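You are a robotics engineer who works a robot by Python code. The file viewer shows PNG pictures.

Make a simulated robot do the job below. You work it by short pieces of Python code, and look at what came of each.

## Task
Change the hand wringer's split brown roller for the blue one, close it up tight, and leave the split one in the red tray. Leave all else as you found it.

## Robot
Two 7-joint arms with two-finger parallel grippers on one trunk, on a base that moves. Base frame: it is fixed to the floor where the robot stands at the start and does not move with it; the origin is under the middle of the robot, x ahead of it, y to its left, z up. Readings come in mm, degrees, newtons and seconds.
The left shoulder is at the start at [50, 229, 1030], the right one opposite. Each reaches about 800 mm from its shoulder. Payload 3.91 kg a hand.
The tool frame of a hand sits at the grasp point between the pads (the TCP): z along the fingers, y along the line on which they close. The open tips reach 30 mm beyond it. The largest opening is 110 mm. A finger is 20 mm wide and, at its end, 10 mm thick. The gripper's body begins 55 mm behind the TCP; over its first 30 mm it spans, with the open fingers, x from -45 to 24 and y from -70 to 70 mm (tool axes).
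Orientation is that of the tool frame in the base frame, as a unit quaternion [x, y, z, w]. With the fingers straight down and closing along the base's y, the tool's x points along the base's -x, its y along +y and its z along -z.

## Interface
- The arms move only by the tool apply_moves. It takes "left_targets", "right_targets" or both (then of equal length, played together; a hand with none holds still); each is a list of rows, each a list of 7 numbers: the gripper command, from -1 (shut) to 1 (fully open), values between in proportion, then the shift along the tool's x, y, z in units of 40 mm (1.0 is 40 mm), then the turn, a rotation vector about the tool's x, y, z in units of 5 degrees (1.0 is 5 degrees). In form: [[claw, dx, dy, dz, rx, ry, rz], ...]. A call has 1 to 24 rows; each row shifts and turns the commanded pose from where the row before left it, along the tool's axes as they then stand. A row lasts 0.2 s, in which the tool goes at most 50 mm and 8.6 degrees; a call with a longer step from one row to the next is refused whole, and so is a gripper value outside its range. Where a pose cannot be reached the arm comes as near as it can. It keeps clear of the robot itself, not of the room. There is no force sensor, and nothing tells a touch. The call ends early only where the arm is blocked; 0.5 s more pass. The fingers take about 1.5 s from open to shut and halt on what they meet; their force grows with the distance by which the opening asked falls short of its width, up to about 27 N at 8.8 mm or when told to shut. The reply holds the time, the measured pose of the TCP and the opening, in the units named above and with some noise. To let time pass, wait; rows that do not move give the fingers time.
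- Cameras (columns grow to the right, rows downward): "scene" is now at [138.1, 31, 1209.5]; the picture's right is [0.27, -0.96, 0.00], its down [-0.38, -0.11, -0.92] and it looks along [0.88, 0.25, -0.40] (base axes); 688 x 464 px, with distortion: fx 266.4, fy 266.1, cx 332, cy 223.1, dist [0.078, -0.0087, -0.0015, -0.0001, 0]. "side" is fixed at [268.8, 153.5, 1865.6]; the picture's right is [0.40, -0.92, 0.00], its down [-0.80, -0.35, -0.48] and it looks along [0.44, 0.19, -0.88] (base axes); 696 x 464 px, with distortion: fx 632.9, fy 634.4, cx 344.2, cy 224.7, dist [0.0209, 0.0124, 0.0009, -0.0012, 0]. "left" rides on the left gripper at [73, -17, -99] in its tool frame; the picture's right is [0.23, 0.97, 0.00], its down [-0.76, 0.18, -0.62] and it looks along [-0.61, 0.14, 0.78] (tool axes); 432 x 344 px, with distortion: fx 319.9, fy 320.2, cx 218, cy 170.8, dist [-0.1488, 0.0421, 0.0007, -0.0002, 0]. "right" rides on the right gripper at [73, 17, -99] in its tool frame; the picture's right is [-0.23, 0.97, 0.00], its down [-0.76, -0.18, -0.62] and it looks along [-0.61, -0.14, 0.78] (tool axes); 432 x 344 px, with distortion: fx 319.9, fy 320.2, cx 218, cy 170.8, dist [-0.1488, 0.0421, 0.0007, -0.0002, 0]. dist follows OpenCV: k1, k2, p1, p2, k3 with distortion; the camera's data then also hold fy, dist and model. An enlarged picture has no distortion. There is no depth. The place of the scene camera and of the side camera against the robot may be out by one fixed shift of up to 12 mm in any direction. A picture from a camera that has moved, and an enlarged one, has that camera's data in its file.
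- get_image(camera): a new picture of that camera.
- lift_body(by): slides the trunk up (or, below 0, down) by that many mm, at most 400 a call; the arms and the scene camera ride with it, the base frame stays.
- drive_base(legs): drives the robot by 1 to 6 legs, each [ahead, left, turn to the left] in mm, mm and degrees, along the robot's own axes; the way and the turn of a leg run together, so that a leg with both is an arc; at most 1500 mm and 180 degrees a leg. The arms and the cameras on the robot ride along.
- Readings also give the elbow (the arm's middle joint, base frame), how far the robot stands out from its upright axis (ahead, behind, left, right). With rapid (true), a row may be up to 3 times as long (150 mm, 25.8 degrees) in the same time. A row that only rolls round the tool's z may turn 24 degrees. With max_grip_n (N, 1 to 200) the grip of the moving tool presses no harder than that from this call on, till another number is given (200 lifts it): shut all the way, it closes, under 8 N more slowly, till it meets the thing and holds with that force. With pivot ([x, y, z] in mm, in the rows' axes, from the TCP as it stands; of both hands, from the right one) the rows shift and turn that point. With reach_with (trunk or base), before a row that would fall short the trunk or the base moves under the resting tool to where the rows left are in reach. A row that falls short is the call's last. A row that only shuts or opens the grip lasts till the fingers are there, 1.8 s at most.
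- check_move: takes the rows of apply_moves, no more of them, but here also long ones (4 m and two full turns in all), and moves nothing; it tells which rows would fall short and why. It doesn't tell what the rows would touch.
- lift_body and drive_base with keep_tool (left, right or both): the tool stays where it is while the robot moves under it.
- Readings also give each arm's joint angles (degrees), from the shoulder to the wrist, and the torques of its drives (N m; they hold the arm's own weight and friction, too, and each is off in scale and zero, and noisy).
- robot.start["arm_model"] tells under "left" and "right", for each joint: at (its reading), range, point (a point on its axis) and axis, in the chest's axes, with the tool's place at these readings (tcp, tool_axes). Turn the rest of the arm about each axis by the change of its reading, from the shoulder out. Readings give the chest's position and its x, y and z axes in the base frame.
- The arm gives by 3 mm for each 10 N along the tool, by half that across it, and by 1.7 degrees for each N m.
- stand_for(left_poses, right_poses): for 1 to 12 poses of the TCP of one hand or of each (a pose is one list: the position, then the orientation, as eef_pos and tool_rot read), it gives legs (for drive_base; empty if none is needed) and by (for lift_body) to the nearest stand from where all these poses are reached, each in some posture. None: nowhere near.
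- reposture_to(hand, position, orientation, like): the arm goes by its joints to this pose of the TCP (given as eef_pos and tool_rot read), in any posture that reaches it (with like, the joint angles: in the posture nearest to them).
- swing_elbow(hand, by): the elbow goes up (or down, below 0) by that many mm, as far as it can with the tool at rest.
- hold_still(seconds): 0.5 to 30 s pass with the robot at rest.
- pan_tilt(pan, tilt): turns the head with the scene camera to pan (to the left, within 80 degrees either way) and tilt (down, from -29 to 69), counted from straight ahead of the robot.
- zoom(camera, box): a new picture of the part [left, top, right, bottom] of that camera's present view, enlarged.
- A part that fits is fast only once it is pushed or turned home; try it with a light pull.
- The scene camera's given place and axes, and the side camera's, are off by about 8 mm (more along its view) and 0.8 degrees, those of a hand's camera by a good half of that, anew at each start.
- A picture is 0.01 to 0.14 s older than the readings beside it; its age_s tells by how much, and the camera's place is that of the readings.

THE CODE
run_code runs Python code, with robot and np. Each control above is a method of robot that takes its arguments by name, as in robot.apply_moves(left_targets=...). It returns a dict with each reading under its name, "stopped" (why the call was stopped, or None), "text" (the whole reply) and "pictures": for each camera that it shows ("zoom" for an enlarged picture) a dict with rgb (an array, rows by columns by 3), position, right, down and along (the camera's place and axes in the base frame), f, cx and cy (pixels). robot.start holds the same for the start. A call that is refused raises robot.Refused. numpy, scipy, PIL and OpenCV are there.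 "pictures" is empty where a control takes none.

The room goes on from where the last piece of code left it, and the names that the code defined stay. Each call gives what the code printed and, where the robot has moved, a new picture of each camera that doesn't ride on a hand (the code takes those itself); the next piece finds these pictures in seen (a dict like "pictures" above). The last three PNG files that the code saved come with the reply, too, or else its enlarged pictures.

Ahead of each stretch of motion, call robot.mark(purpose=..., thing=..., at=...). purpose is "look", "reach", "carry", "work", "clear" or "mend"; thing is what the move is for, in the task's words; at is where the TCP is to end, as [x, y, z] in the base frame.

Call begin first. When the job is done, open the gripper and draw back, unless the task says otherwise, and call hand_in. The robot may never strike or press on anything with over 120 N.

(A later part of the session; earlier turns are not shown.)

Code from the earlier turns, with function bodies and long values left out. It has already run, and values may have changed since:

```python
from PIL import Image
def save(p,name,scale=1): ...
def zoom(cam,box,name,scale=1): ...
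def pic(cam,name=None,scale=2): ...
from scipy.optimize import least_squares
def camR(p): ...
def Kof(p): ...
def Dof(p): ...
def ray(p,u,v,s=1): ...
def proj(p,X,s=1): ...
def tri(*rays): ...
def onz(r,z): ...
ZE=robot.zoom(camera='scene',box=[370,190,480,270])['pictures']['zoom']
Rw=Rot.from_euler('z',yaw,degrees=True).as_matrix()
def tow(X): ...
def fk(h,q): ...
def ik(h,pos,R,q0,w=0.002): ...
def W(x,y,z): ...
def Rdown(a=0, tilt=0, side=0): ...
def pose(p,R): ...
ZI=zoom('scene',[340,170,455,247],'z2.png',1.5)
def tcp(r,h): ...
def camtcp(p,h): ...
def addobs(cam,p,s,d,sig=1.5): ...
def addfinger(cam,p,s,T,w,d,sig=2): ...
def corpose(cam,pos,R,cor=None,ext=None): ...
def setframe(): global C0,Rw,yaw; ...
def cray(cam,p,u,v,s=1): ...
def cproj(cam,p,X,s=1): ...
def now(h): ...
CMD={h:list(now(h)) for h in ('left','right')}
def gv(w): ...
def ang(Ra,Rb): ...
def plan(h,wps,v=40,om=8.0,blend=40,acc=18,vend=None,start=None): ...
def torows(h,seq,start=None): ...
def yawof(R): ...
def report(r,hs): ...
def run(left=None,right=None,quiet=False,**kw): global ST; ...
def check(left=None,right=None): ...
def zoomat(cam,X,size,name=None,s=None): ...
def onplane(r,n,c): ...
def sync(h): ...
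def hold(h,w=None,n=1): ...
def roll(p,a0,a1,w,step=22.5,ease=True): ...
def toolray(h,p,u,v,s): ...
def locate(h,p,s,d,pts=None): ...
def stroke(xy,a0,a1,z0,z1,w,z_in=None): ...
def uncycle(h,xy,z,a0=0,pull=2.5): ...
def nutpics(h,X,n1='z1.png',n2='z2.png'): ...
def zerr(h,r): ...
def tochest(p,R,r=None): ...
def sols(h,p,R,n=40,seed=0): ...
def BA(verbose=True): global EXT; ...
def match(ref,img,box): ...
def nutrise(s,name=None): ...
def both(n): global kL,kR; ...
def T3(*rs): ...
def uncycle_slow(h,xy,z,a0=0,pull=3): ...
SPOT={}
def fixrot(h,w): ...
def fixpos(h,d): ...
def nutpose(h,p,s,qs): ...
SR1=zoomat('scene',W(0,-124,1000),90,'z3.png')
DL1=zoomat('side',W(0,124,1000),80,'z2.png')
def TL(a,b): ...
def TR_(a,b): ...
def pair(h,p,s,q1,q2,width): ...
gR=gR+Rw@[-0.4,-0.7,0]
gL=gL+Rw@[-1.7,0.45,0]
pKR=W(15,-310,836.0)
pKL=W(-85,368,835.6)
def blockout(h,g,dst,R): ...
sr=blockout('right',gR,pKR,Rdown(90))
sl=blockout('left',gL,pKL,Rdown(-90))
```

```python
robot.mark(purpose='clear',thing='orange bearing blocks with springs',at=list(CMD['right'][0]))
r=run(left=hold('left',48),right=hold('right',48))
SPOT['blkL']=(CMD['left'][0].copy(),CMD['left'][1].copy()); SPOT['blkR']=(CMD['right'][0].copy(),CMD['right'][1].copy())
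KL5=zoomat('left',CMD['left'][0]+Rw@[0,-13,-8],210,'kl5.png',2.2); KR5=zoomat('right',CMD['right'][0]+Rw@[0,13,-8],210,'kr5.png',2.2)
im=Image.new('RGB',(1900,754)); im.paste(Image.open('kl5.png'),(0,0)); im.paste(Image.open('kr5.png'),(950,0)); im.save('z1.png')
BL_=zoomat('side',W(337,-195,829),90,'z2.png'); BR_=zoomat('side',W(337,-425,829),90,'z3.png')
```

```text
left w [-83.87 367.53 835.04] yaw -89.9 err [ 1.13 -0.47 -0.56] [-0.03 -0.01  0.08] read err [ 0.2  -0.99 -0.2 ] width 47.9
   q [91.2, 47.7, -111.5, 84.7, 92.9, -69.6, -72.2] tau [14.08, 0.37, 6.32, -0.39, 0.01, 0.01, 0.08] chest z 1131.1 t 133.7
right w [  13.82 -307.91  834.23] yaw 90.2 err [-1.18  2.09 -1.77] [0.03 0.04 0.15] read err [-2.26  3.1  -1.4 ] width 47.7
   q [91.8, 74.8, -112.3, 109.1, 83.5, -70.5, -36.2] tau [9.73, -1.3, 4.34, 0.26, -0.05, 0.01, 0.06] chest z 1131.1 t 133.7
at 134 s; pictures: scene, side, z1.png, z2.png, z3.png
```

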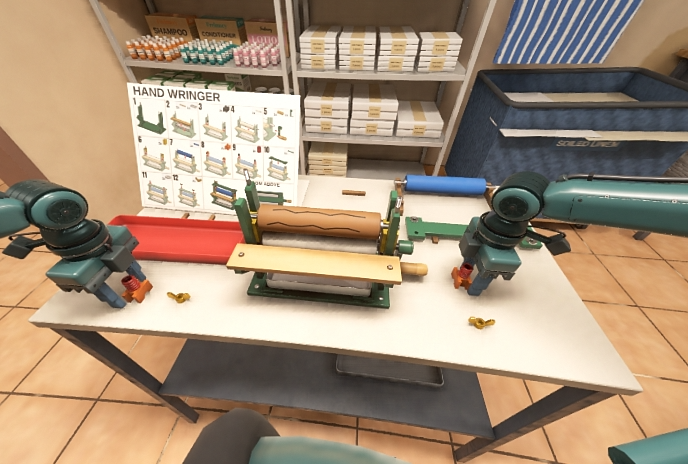

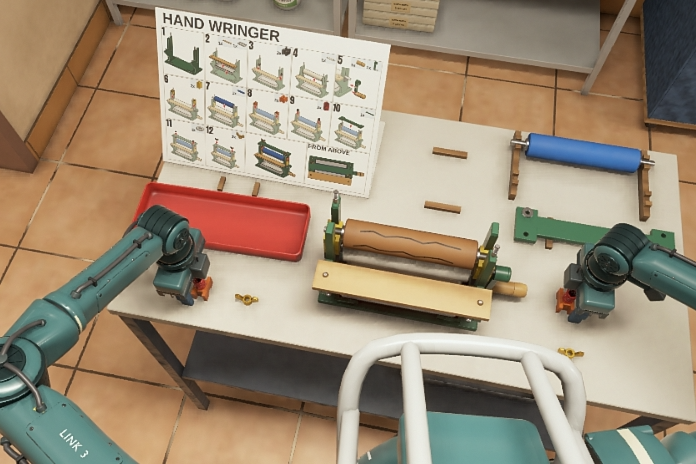

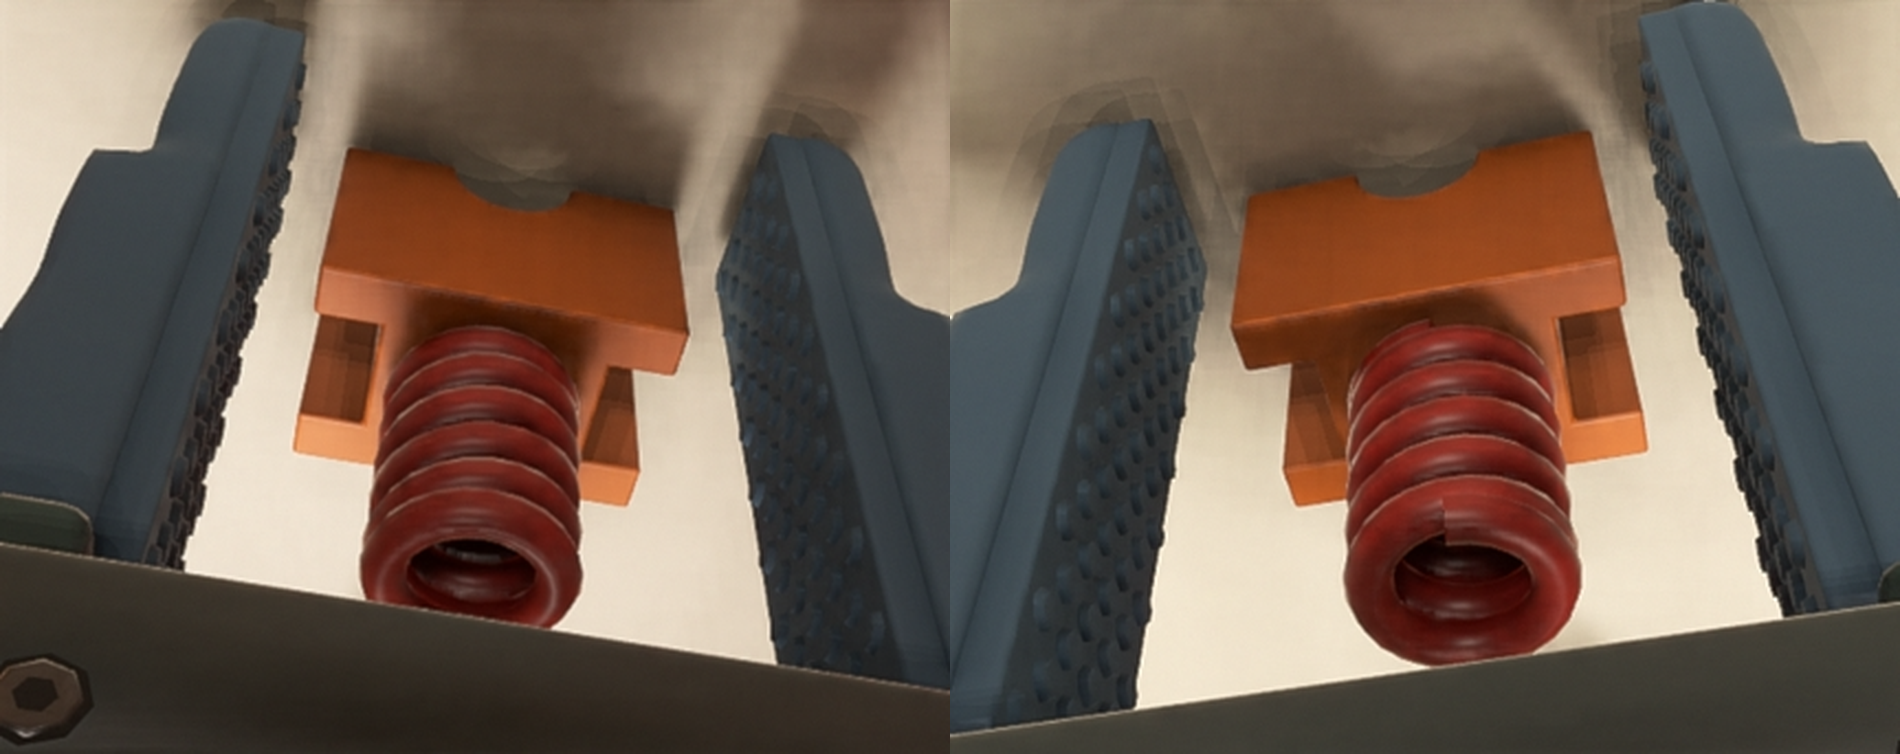

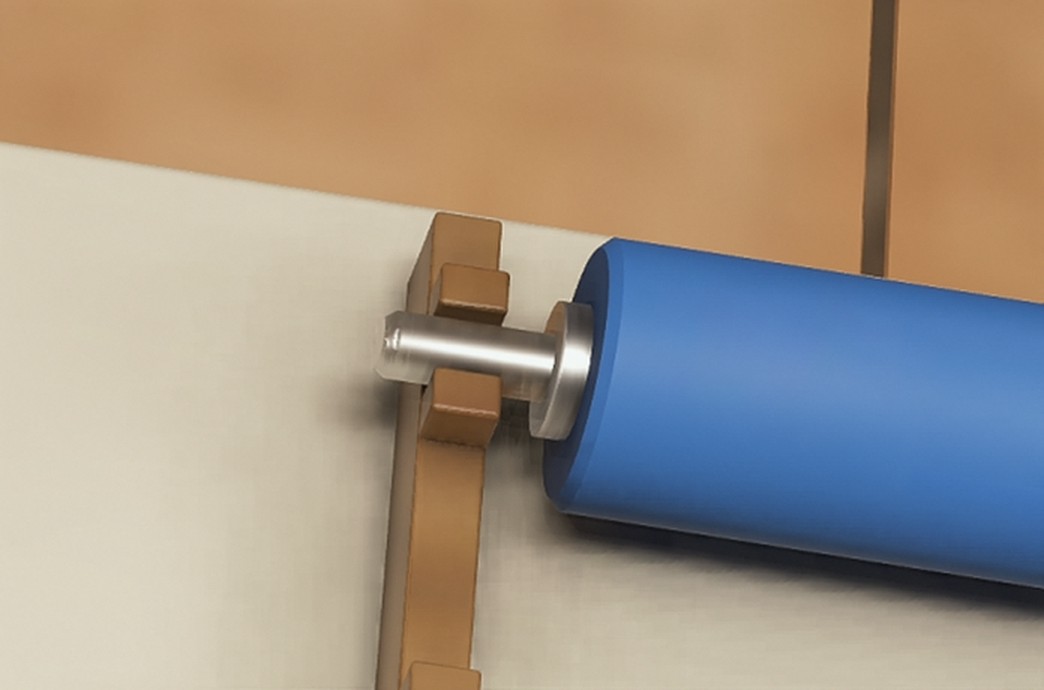

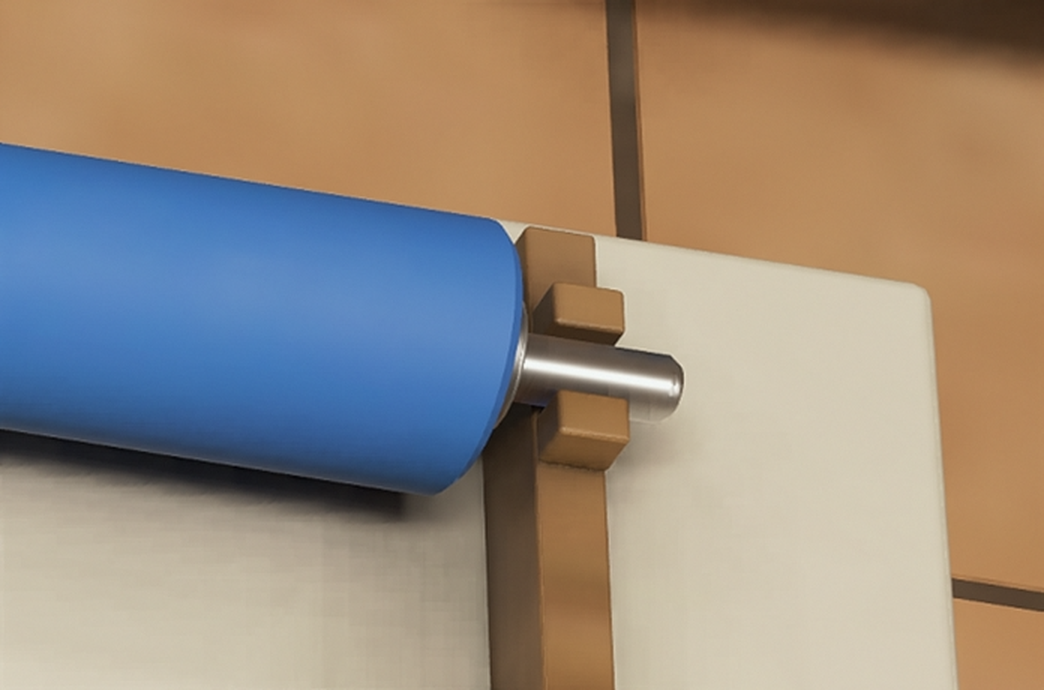

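```python
def cylfit(items,x0):
    """axis along Yw: rays tangent to it. returns X,z,r"""
    rs=[]
    for cam,p,q,s in items:
        o,d=cray(cam,p,*q,s); rs.append((tow(o)[[0,2]],(Rw.T@d)[[0,2]]))
    def f(x): return [abs((x[0]-o[0])*d[1]-(x[1]-o[1])*d[0])/np.linalg.norm(d)-x[2] for o,d in rs]
    s=least_squares(f,x0); print(s.x,s.fun); return s.x
cylfit([('side',BL_,(700,250),1.5),('side',BL_,(700,532),1.5),('scene',ZI,(800,51),1.5),('scene',ZI,(800,199),1.5),('scene',ZE,(250,141),1.5),('scene',ZE,(250,246),1.5)],[337,829,24])
cylfit([('side',BR_,(400,204),1.5),('side',BR_,(400,490),1.5),('scene',ZE,(600,149),1.5),('scene',ZE,(600,256),1.5)],[337,829,24])
T3(cray('side',BL_,383,346,1.5),cray('scene',SR1,521,80,1.5)); T3(cray('side',BL_,436,406,1.5),cray('scene',SR1,558,104,1.5))
for p,q in [(BL_,(382,346)),(BR_,(677,388))]: print(tow(onz(cray('side',p,*q,1.5),829)))
TH=32; RT=Rdown(90,TH); dz=RT[:,2]
cB=W(337,-310,829); gB=cB-23*dz
sr=plan('right',[(CMD['right'][0]+[0,0,85],None,48),(gB-75*dz+[0,0,25],RT,62),(gB-45*dz,None,None)],v=42,acc=14,blend=50)
sl=plan('left',[(CMD['left'][0]+[0,0,85],None,48),(W(-60,270,1100),None,60),(W(0,0,1090),None,66),(W(0,0,1025),None,None)],v=44,acc=14,blend=60)
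print(len(sl),len(sr)); check(left=sl,right=sr+[(gB,RT,62),(gB+[0,0,60],RT,62)])
print(np.array([tow(s[0]) for s in sl]))
```

```text
[335.68 826.44  23.81] [ 0.21  0.01 -0.02  0.46 -0.18 -0.48]
[335.77 826.39  23.82] [ 0.1  0.1 -0.1 -0.1]
[ 335.25 -170.7   826.06] [0.5 0.5]
[ 322.99 -179.8   827.49] [0.1 0.1]
[ 332.91 -169.54  829.  ]
[ 334.25 -449.11  829.  ]
18 13
every row is in reach
[[ -85.    368.    848.85]
 [ -85.    368.    875.08]
 [ -84.09  364.41  912.92]
 [ -80.64  350.89  951.65]
 [ -75.52  330.85  988.61]
 [ -70.38  310.67 1025.54]
 [ -65.12  289.9  1061.39]
 [ -58.68  263.   1086.1 ]
 [ -50.83  228.62 1097.23]
 [ -41.77  187.95 1096.96]
 [ -32.58  146.6  1095.43]
 [ -23.39  105.24 1093.9 ]
 [ -14.2    63.88 1092.37]
 [  -5.39   24.27 1090.39]
 [  -0.87    3.91 1076.46]
 [   0.      0.   1054.09]
 [   0.      0.   1035.65]
 [   0.      0.   1025.  ]]
at 134 s; pictures: scene, side
```

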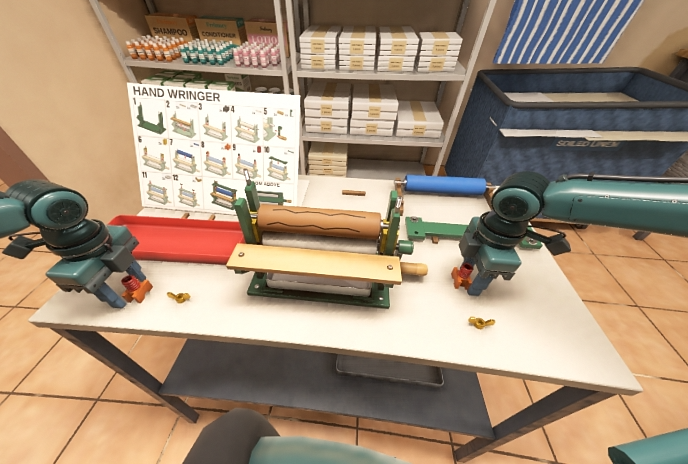

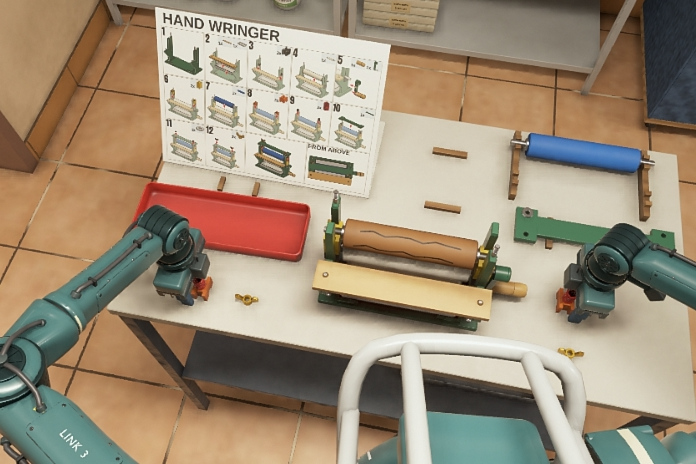

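```python
TH=30; RT=Rdown(90,TH); dz=RT[:,2]
cB=W(335.7,-310.3,826.4); gB=cB-22*dz
sr=plan('right',[(CMD['right'][0]+[0,0,85],None,48),(gB-75*dz+[0,0,25],RT,58),(gB-42*dz,None,None)],v=36,acc=12,blend=50)
check(right=sr+[(gB,RT,58),(gB+[0,0,60],RT,58)])
robot.mark(purpose='reach',thing='split brown roller and blue roller',at=list(W(0,0,972)))
r=run(left=sl,right=sr)
HL=pic('left','z1.png',2.5); HR=pic('right','z2.png',2.5)
TRAY=zoomat('side',W(52,349,815),220,'z3.png')
```

```text
every row is in reach
left w [   2.02   -0.04 1025.15] yaw -90.0 err [ 2.02 -0.04  0.15] [0.08 0.17 0.01] read err [0.69 0.35 0.4 ] width 66.1
   q [108.4, -3.9, -100.9, 65.9, 111.7, -87.1, -41.1] tau [14.68, 1.92, 5.7, -1.76, 0.05, 0.0, 0.08] chest z 1131.0 t 137.8
right w [ 304.5  -309.38  880.72] yaw 89.8 err [ 0.8   0.92 -1.1 ] [ 0.07 -0.04 -0.21] read err [-1.77  2.64 -0.53] width 58.0
   q [85.9, 45.6, -101.4, 49.8, 82.8, -50.0, -61.0] tau [16.89, -0.18, 3.3, -1.44, -0.24, 0.49, 0.03] chest z 1131.0 t 137.8
at 138 s; pictures: scene, side, z1.png, z2.png, z3.png
```

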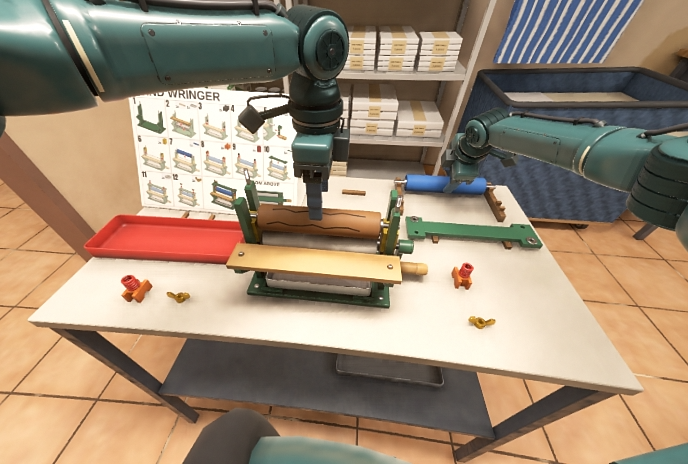

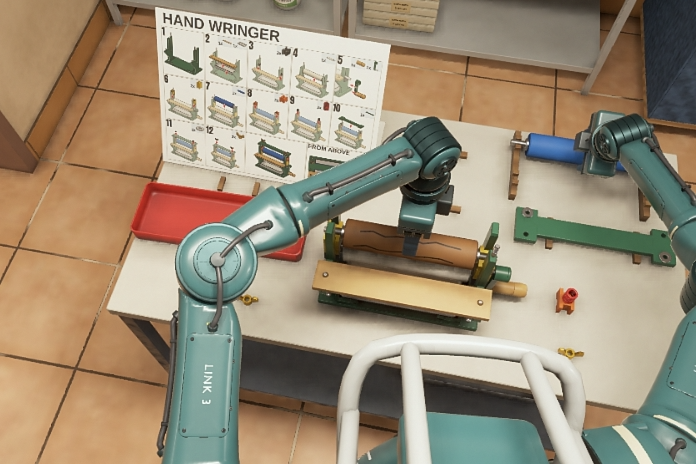

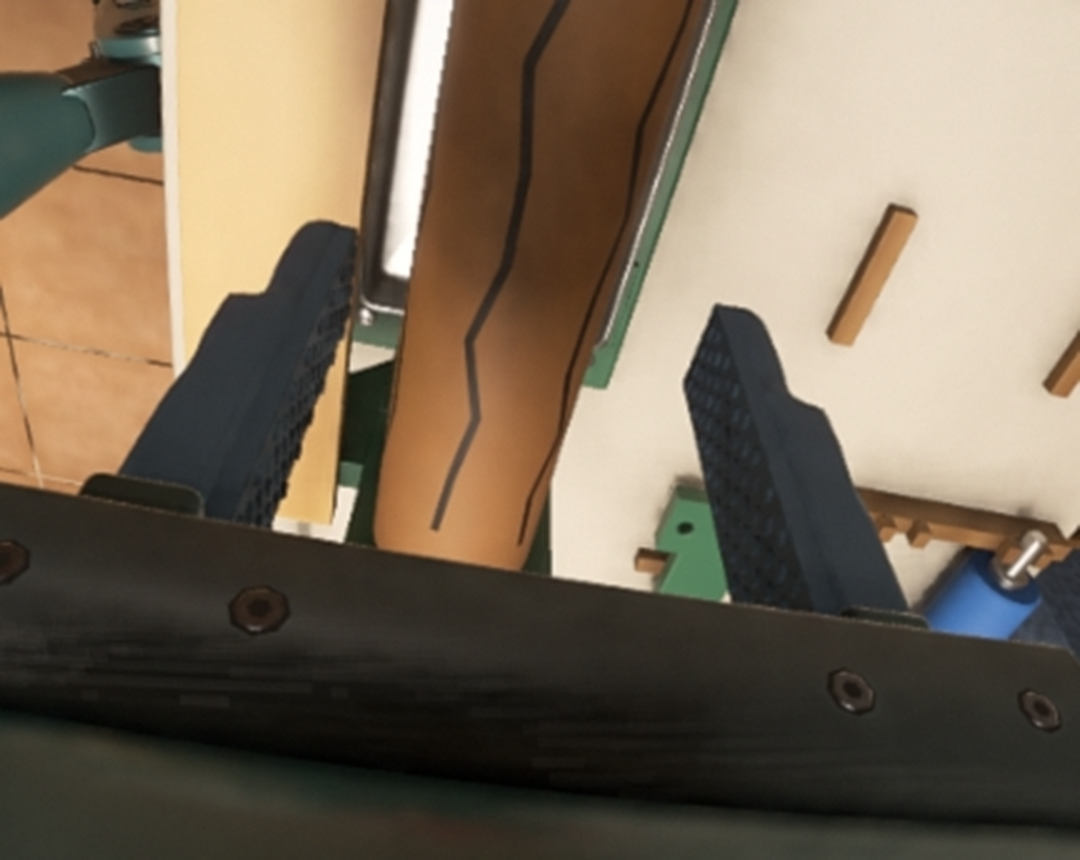

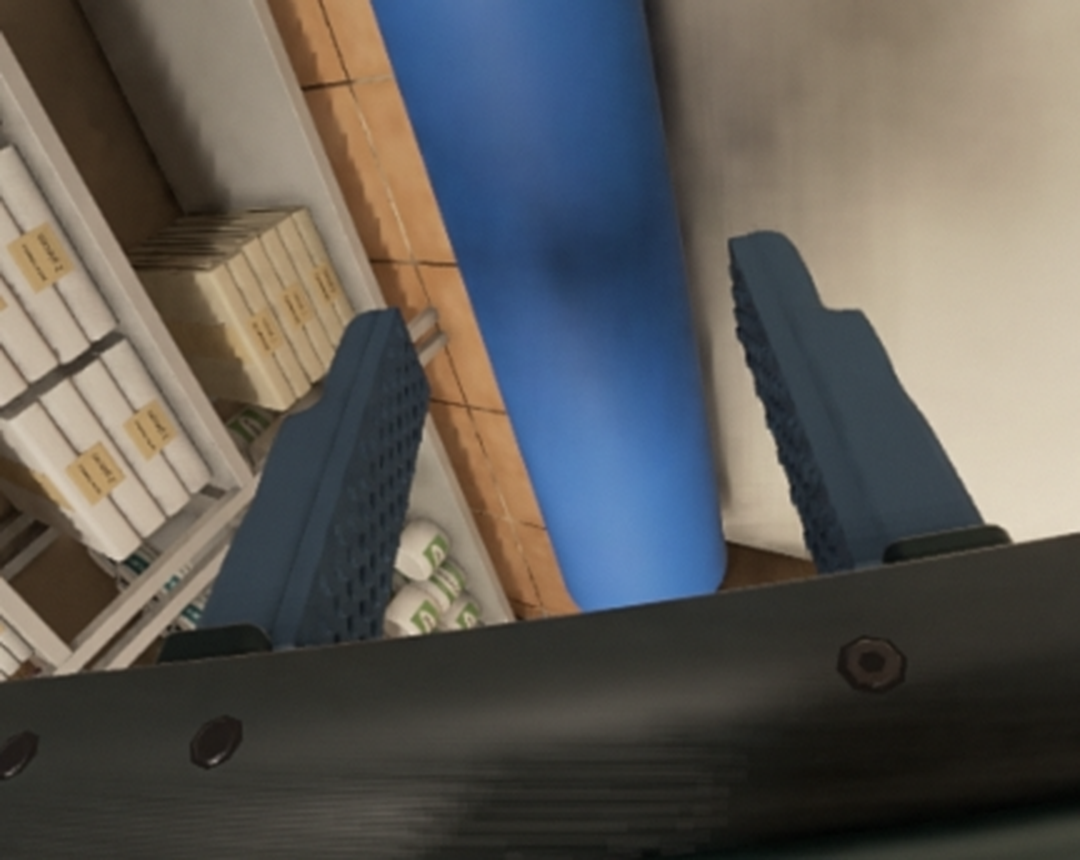

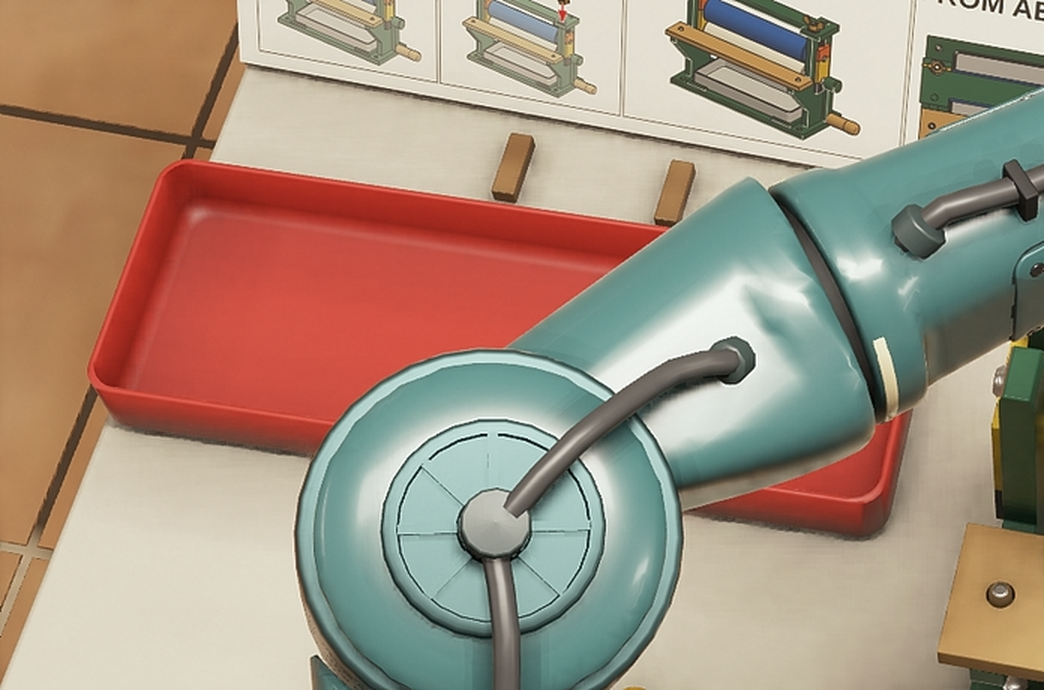

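```python
def axis_tool(h,p,s,e1,e2,r=23.8):
    rs=[toolray(h,p,*q,s) for q in e1+e2]
    def f(x):
        a=np.array([0,x[0],x[1]]); d=np.array([1,x[2],x[3]]); out=[]
        for o,v in rs:
            n=np.cross(v,d); out.append(abs((a-o)@n)/np.linalg.norm(n)-r)
        return out
    s_=least_squares(f,[0,50,0,0]); x=s_.x; print(h,'y %.2f z %.2f yaw %.2f pitch %.2f'%(x[0],x[1],np.degrees(x[2]),np.degrees(x[3])),s_.fun); return x
axis_tool('left',HL,2.5,[(455,0),(415,265),(378,500)],[(706,0),(620,265),(541,510)])
axis_tool('right',HR,2.5,[(374,0),(472,300),(563,570)],[(641,0),(688,300),(723,520)])
for q in [(163,168),(90,368),(200,161),(650,226),(125,400),(850,503),(884,490),(902,418)]: print(q,tow(onz(cray('side',TRAY,*q,1.5),828)))
for q in [(150,177),(10,157),(222,255),(130,690)]: print(q,tow(onz(cray('side',DL1,*q,1.5),828)))
```

```text
left y -1.93 z 69.12 yaw 0.03 pitch -0.21 [ 0.27 -0.48  0.2   0.05 -0.09  0.04]
right y -0.03 z 64.43 yaw -0.44 pitch 0.78 [-0.07  0.12 -0.05  0.22 -0.43  0.2 ]
(163, 168) [ 98.52 513.74 828.  ]
(90, 368) [  3.57 510.28 828.  ]
(200, 161) [104.7  499.97 828.  ]
(650, 226) [109.99 310.07 828.  ]
(125, 400) [ -7.44 491.74 828.  ]
(850, 503) [  3.42 201.5  828.  ]
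(884, 490) [ 11.41 189.86 828.  ]
(902, 418) [ 43.52 189.99 828.  ]
(150, 177) [113.6  205.54 828.  ]
(10, 157) [112.99 226.32 828.  ]
(222, 255) [102.77 192.41 828.  ]
(130, 690) [ 31.08 189.75 828.  ]
at 138 s; pictures: none, as the robot has not moved
```

```python
fixpos('left',[1.9,0,0.1])
gO=W(0,0,970)
sl=plan('left',[(gO+[0,0,25],Rdown(-90),62),(gO,None,None)],v=18,acc=10,vend=4)
sr=plan('right',[(gB+0.4*dz,RT,56)],v=12,acc=8,vend=3)
r=run(left=sl,right=sr)
r=run(left=hold('left',0),right=hold('right',0))
HL=pic('left','z1.png',2.5); HR=pic('right','z2.png',2.5)
```

```text
left w [ -1.17   0.06 970.68] yaw -89.9 err [-1.17  0.06  0.68] [0.27 0.25 0.07] read err [-2.37 -1.55 -0.5 ] width 62.0
   q [103.5, -3.6, -104.3, 68.8, 108.3, -81.5, -39.3] tau [15.11, 1.71, 5.81, -1.49, -0.02, 0.09, 0.12] chest z 1132.1 t 139.2
right w [ 324.26 -308.31  844.  ] yaw 89.8 err [-0.64  1.99 -1.11] [ 0.08  0.17 -0.2 ] read err [-1.64  1.98  1.59] width 55.9
   q [79.4, 36.5, -97.3, 31.4, 88.4, -46.8, -72.3] tau [17.22, 1.1, 1.49, -1.09, -0.28, 0.52, 0.06] chest z 1132.1 t 139.2
left w [ -1.47  -0.08 970.59] yaw -89.9 err [-1.47 -0.08  0.59] [0.27 0.22 0.06] read err [-2.63 -1.8  -0.7 ] width 47.4
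   q [103.6, -3.5, -104.3, 69.0, 108.3, -81.4, -39.2] tau [14.95, 1.78, 5.89, -1.8, 0.01, -0.03, 0.07] chest z 1132.0 t 140.4
right w [ 324.6  -309.3   843.94] yaw 89.7 err [-0.3   1.   -1.17] [ 0.14  0.11 -0.18] read err [-1.19  2.19 -1.21] width 47.5
   q [79.3, 36.5, -97.2, 31.4, 88.4, -46.6, -72.4] tau [17.72, 0.44, 1.72, -1.37, -0.13, 0.4, 0.04] chest z 1132.0 t 140.4
at 140 s; pictures: scene, side, z1.png, z2.png
```

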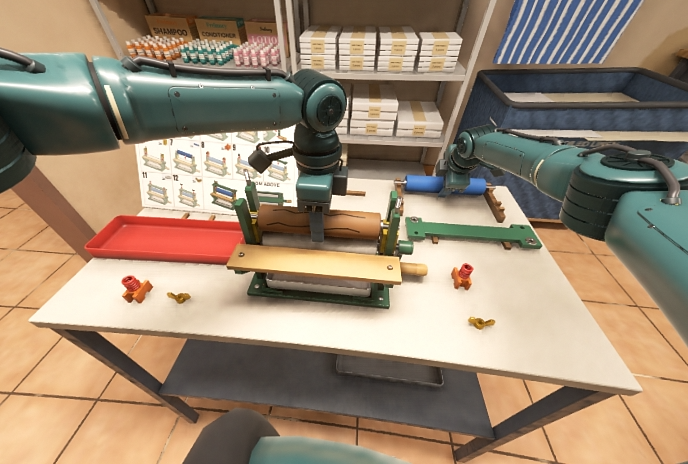

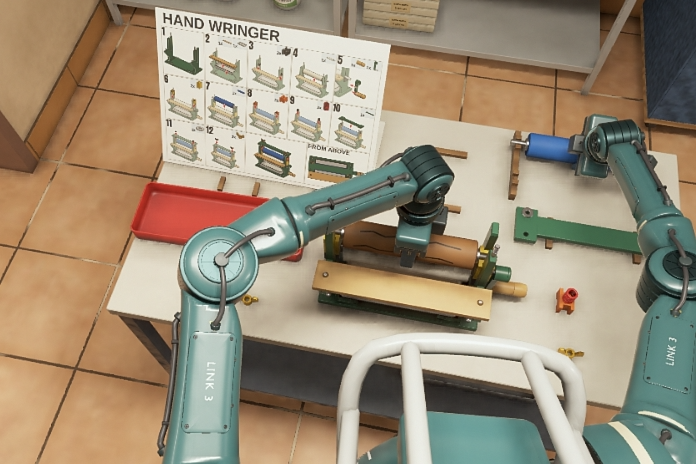

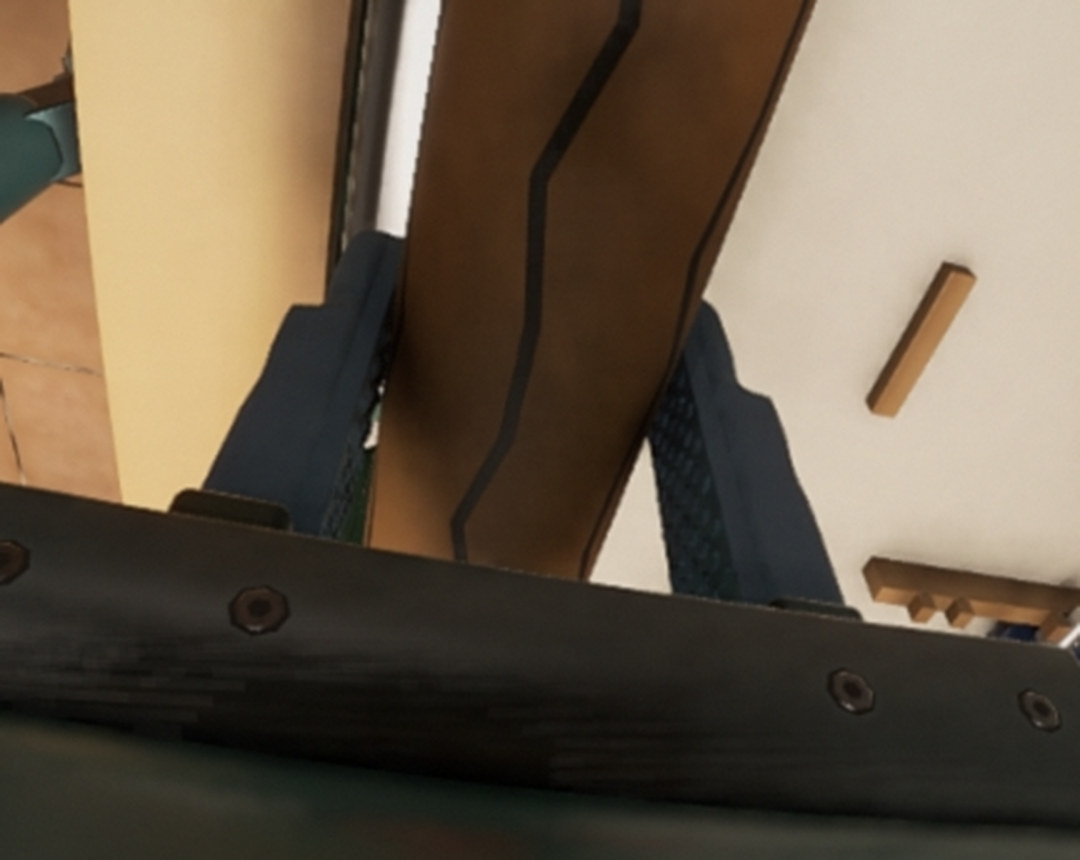

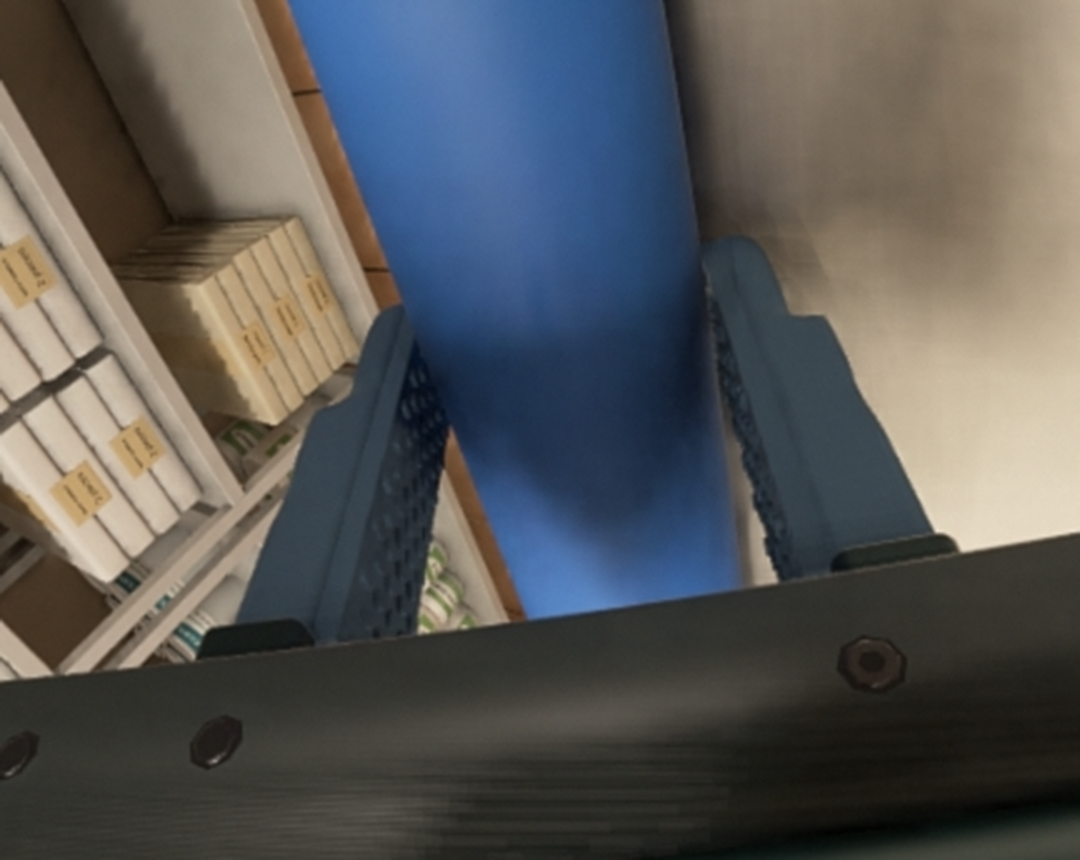

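```python
robot.mark(purpose='carry',thing='split brown roller',at=list(W(54,351,841)))
r=run(left=plan('left',[(gO+[0,0,35],None,0)],v=8,acc=5),right=plan('right',[(CMD['right'][0]+[0,0,35],None,0)],v=8,acc=5))
a=zoomat('scene',W(0,0,985),230,'z1.png'); HR=pic('right','z2.png',2.5); b=zoomat('scene',W(335,-310,860),130,'z3.png')
```

```text
left w [  -1.51   -0.26 1003.72] yaw -90.0 err [-1.51 -0.26 -1.28] [0.17 0.21 0.01] read err [-2.43  0.1  -1.7 ] width 47.4
   q [106.8, -3.4, -102.4, 68.1, 110.7, -84.6, -40.0] tau [18.13, 2.61, 7.77, -2.84, 0.08, -0.06, 0.06] chest z 1132.4 t 142.7
right w [ 324.34 -311.36  877.07] yaw 89.8 err [-0.56 -1.06 -3.04] [ 0.16  0.29 -0.13] read err [-0.77  0.77 -2.11] width 47.5
   q [83.2, 39.3, -97.0, 36.3, 86.3, -50.5, -70.2] tau [21.99, -0.39, 3.72, -1.57, -0.35, 1.26, 0.02] chest z 1132.4 t 142.7
at 143 s; pictures: scene, side, z1.png, z2.png, z3.png
```

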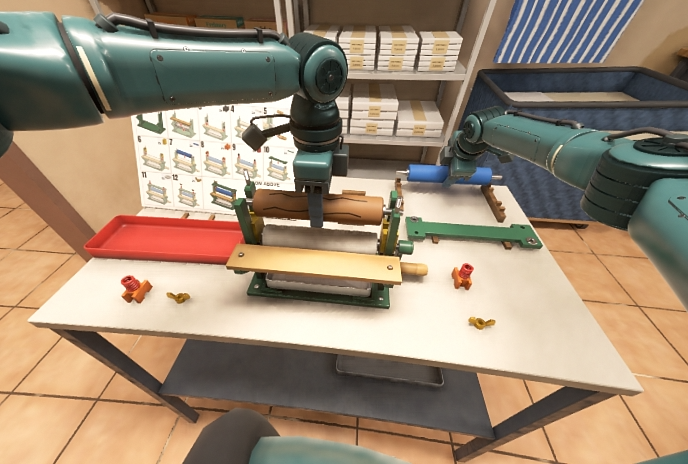

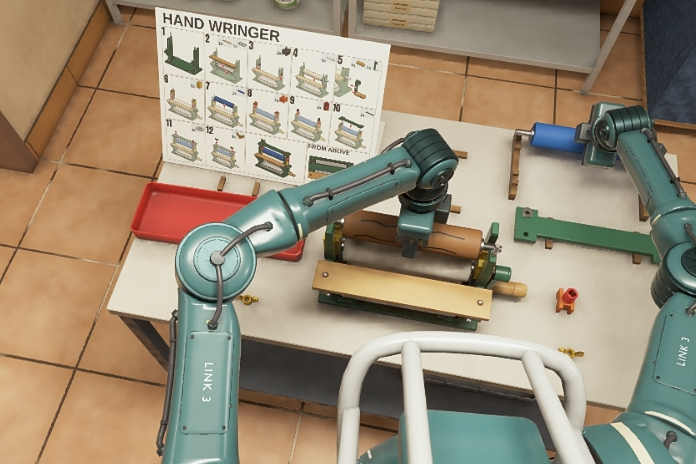

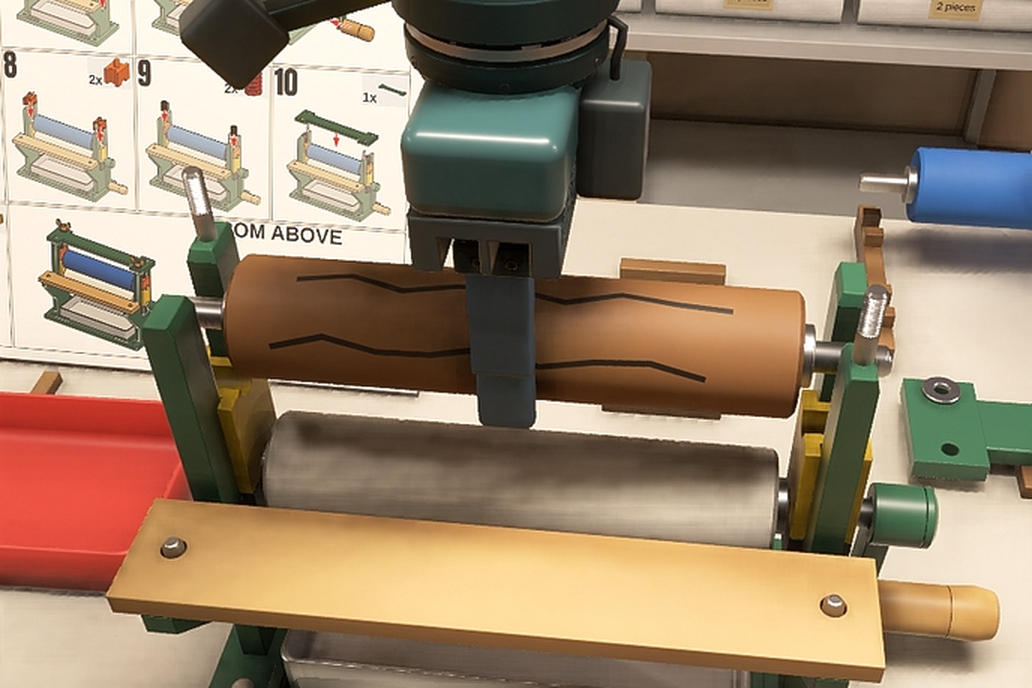

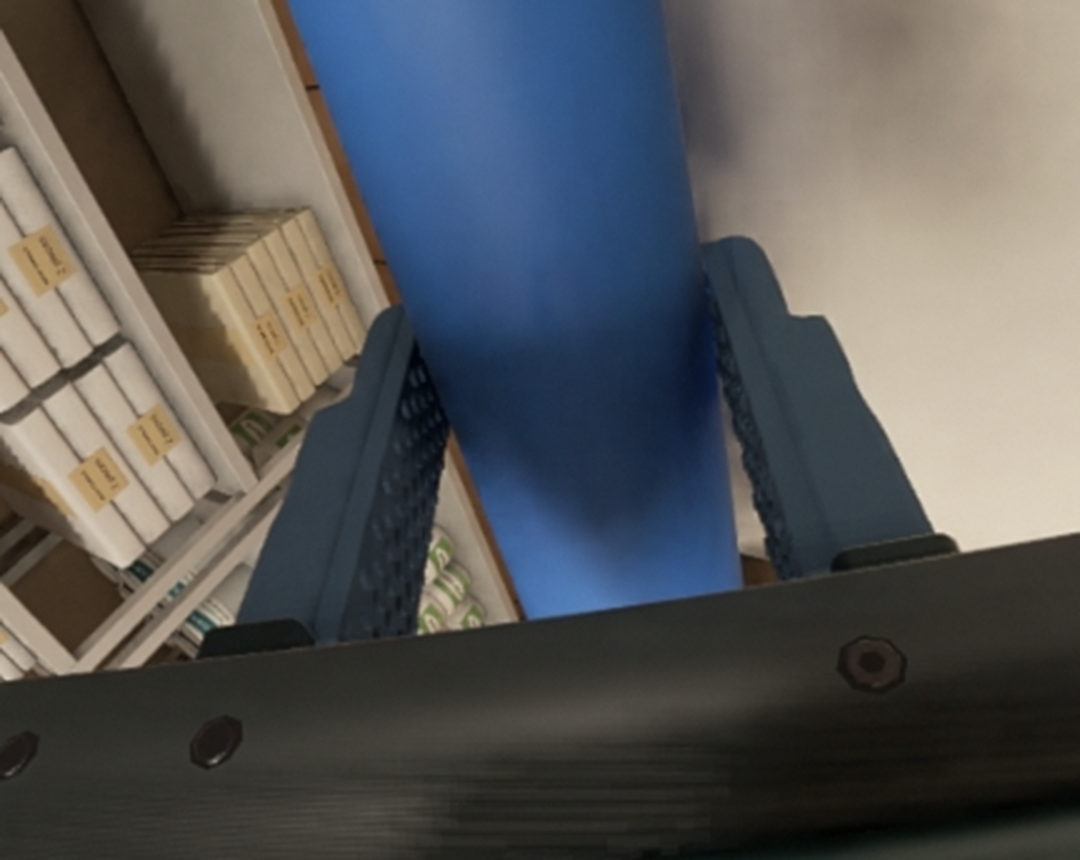

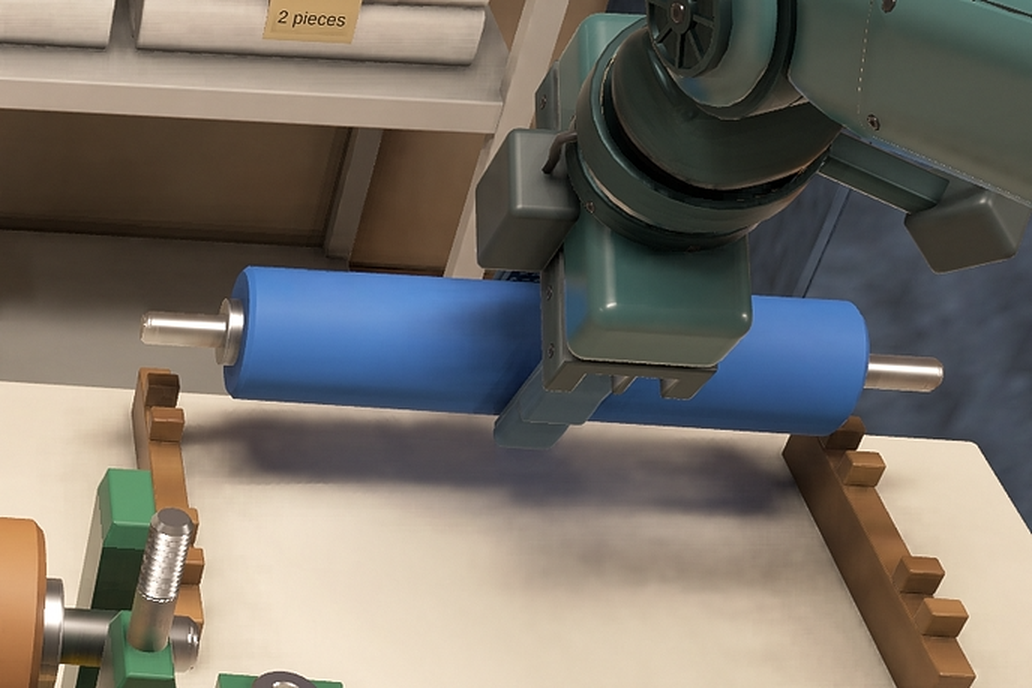

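```python
pT=W(54,351,841); RTr=Rdown(-88)
sl=plan('left',[(W(0,0,1108),None,0),(W(45,345,1100),RTr,None),(pT+[0,0,100],None,None),(pT+[0,0,8],None,None)],v=42,acc=10,blend=45,vend=5)
sr=plan('right',[(CMD['right'][0]+Rw@[-30,0,70],None,0),(W(110,-290,1108),Rdown(90),None)],v=22,acc=7,blend=60)
print(len(sl),len(sr)); print(np.array([tow(s[0]) for s in sl])); check(left=sl,right=sr)
```

```text
22 18
[[   0.      0.   1014.39]
 [   0.      0.   1032.92]
 [   0.      0.   1060.64]
 [   0.85    6.53 1090.7 ]
 [   4.     30.7  1105.98]
 [   9.04   69.28 1106.39]
 [  14.24  109.16 1105.47]
 [  19.44  149.03 1104.54]
 [  24.64  188.91 1103.62]
 [  29.84  228.78 1102.69]
 [  35.04  268.66 1101.77]
 [  40.22  308.18 1100.48]
 [  44.5   335.98 1087.21]
 [  47.47  346.63 1056.43]
 [  49.74  348.16 1016.31]
 [  51.95  349.63  976.71]
 [  53.34  350.56  941.71]
 [  53.92  350.95  912.18]
 [  54.    351.    888.13]
 [  54.    351.    869.59]
 [  54.    351.    856.56]
 [  54.    351.    849.  ]]
every row is in reach
at 143 s; pictures: scene, side
```

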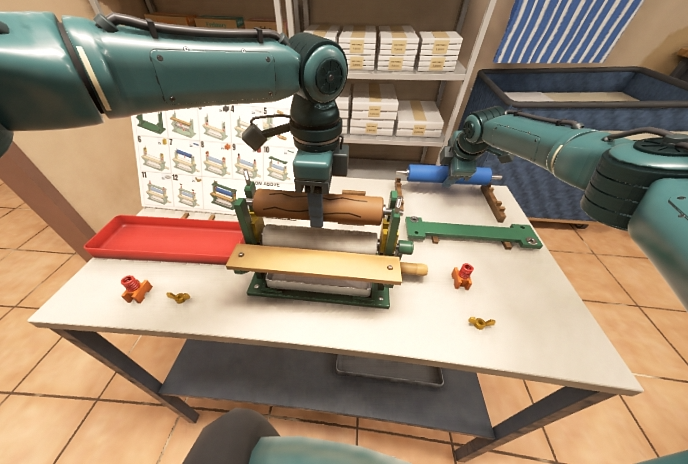

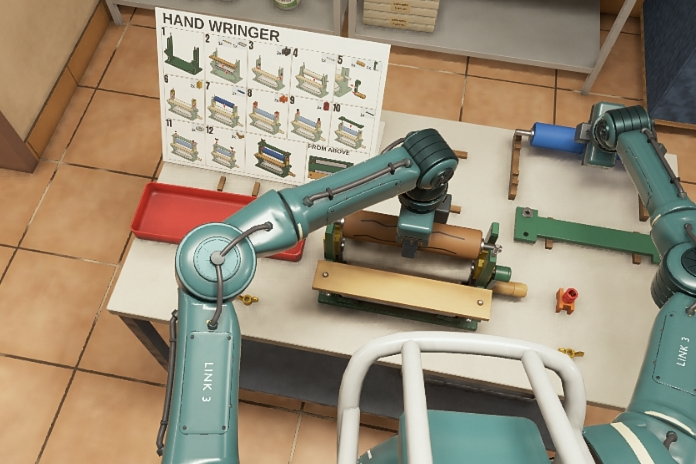

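```python
r=run(left=sl,right=sr)
a=zoomat('scene',W(54,351,825),210,'z1.png'); b=zoomat('side',W(54,351,825),220,'z2.png'); HL=pic('left','z3.png',2)
```

```text
left w [ 51.7  351.42 848.76] yaw -87.9 err [-2.3   0.42 -0.24] [0.08 0.14 0.06] read err [-1.86  0.34 -0.3 ] width 47.4
   q [86.3, 17.8, -106.3, 36.3, 102.0, -76.9, -88.8] tau [22.38, -0.35, 5.14, -1.7, 0.01, 0.0, 0.08] chest z 1129.7 t 148.1
right w [ 111.08 -289.25 1104.1 ] yaw 89.7 err [ 1.08  0.75 -3.9 ] [ 0.18  0.1  -0.29] read err [-1.1   1.57 -0.4 ] width 47.5
   q [116.5, 57.8, -98.1, 79.8, 101.6, -106.5, -48.5] tau [16.54, -5.28, 6.08, -1.79, -0.01, 0.02, 0.04] chest z 1129.7 t 148.1
at 148 s; pictures: scene, side, z1.png, z2.png, z3.png
```

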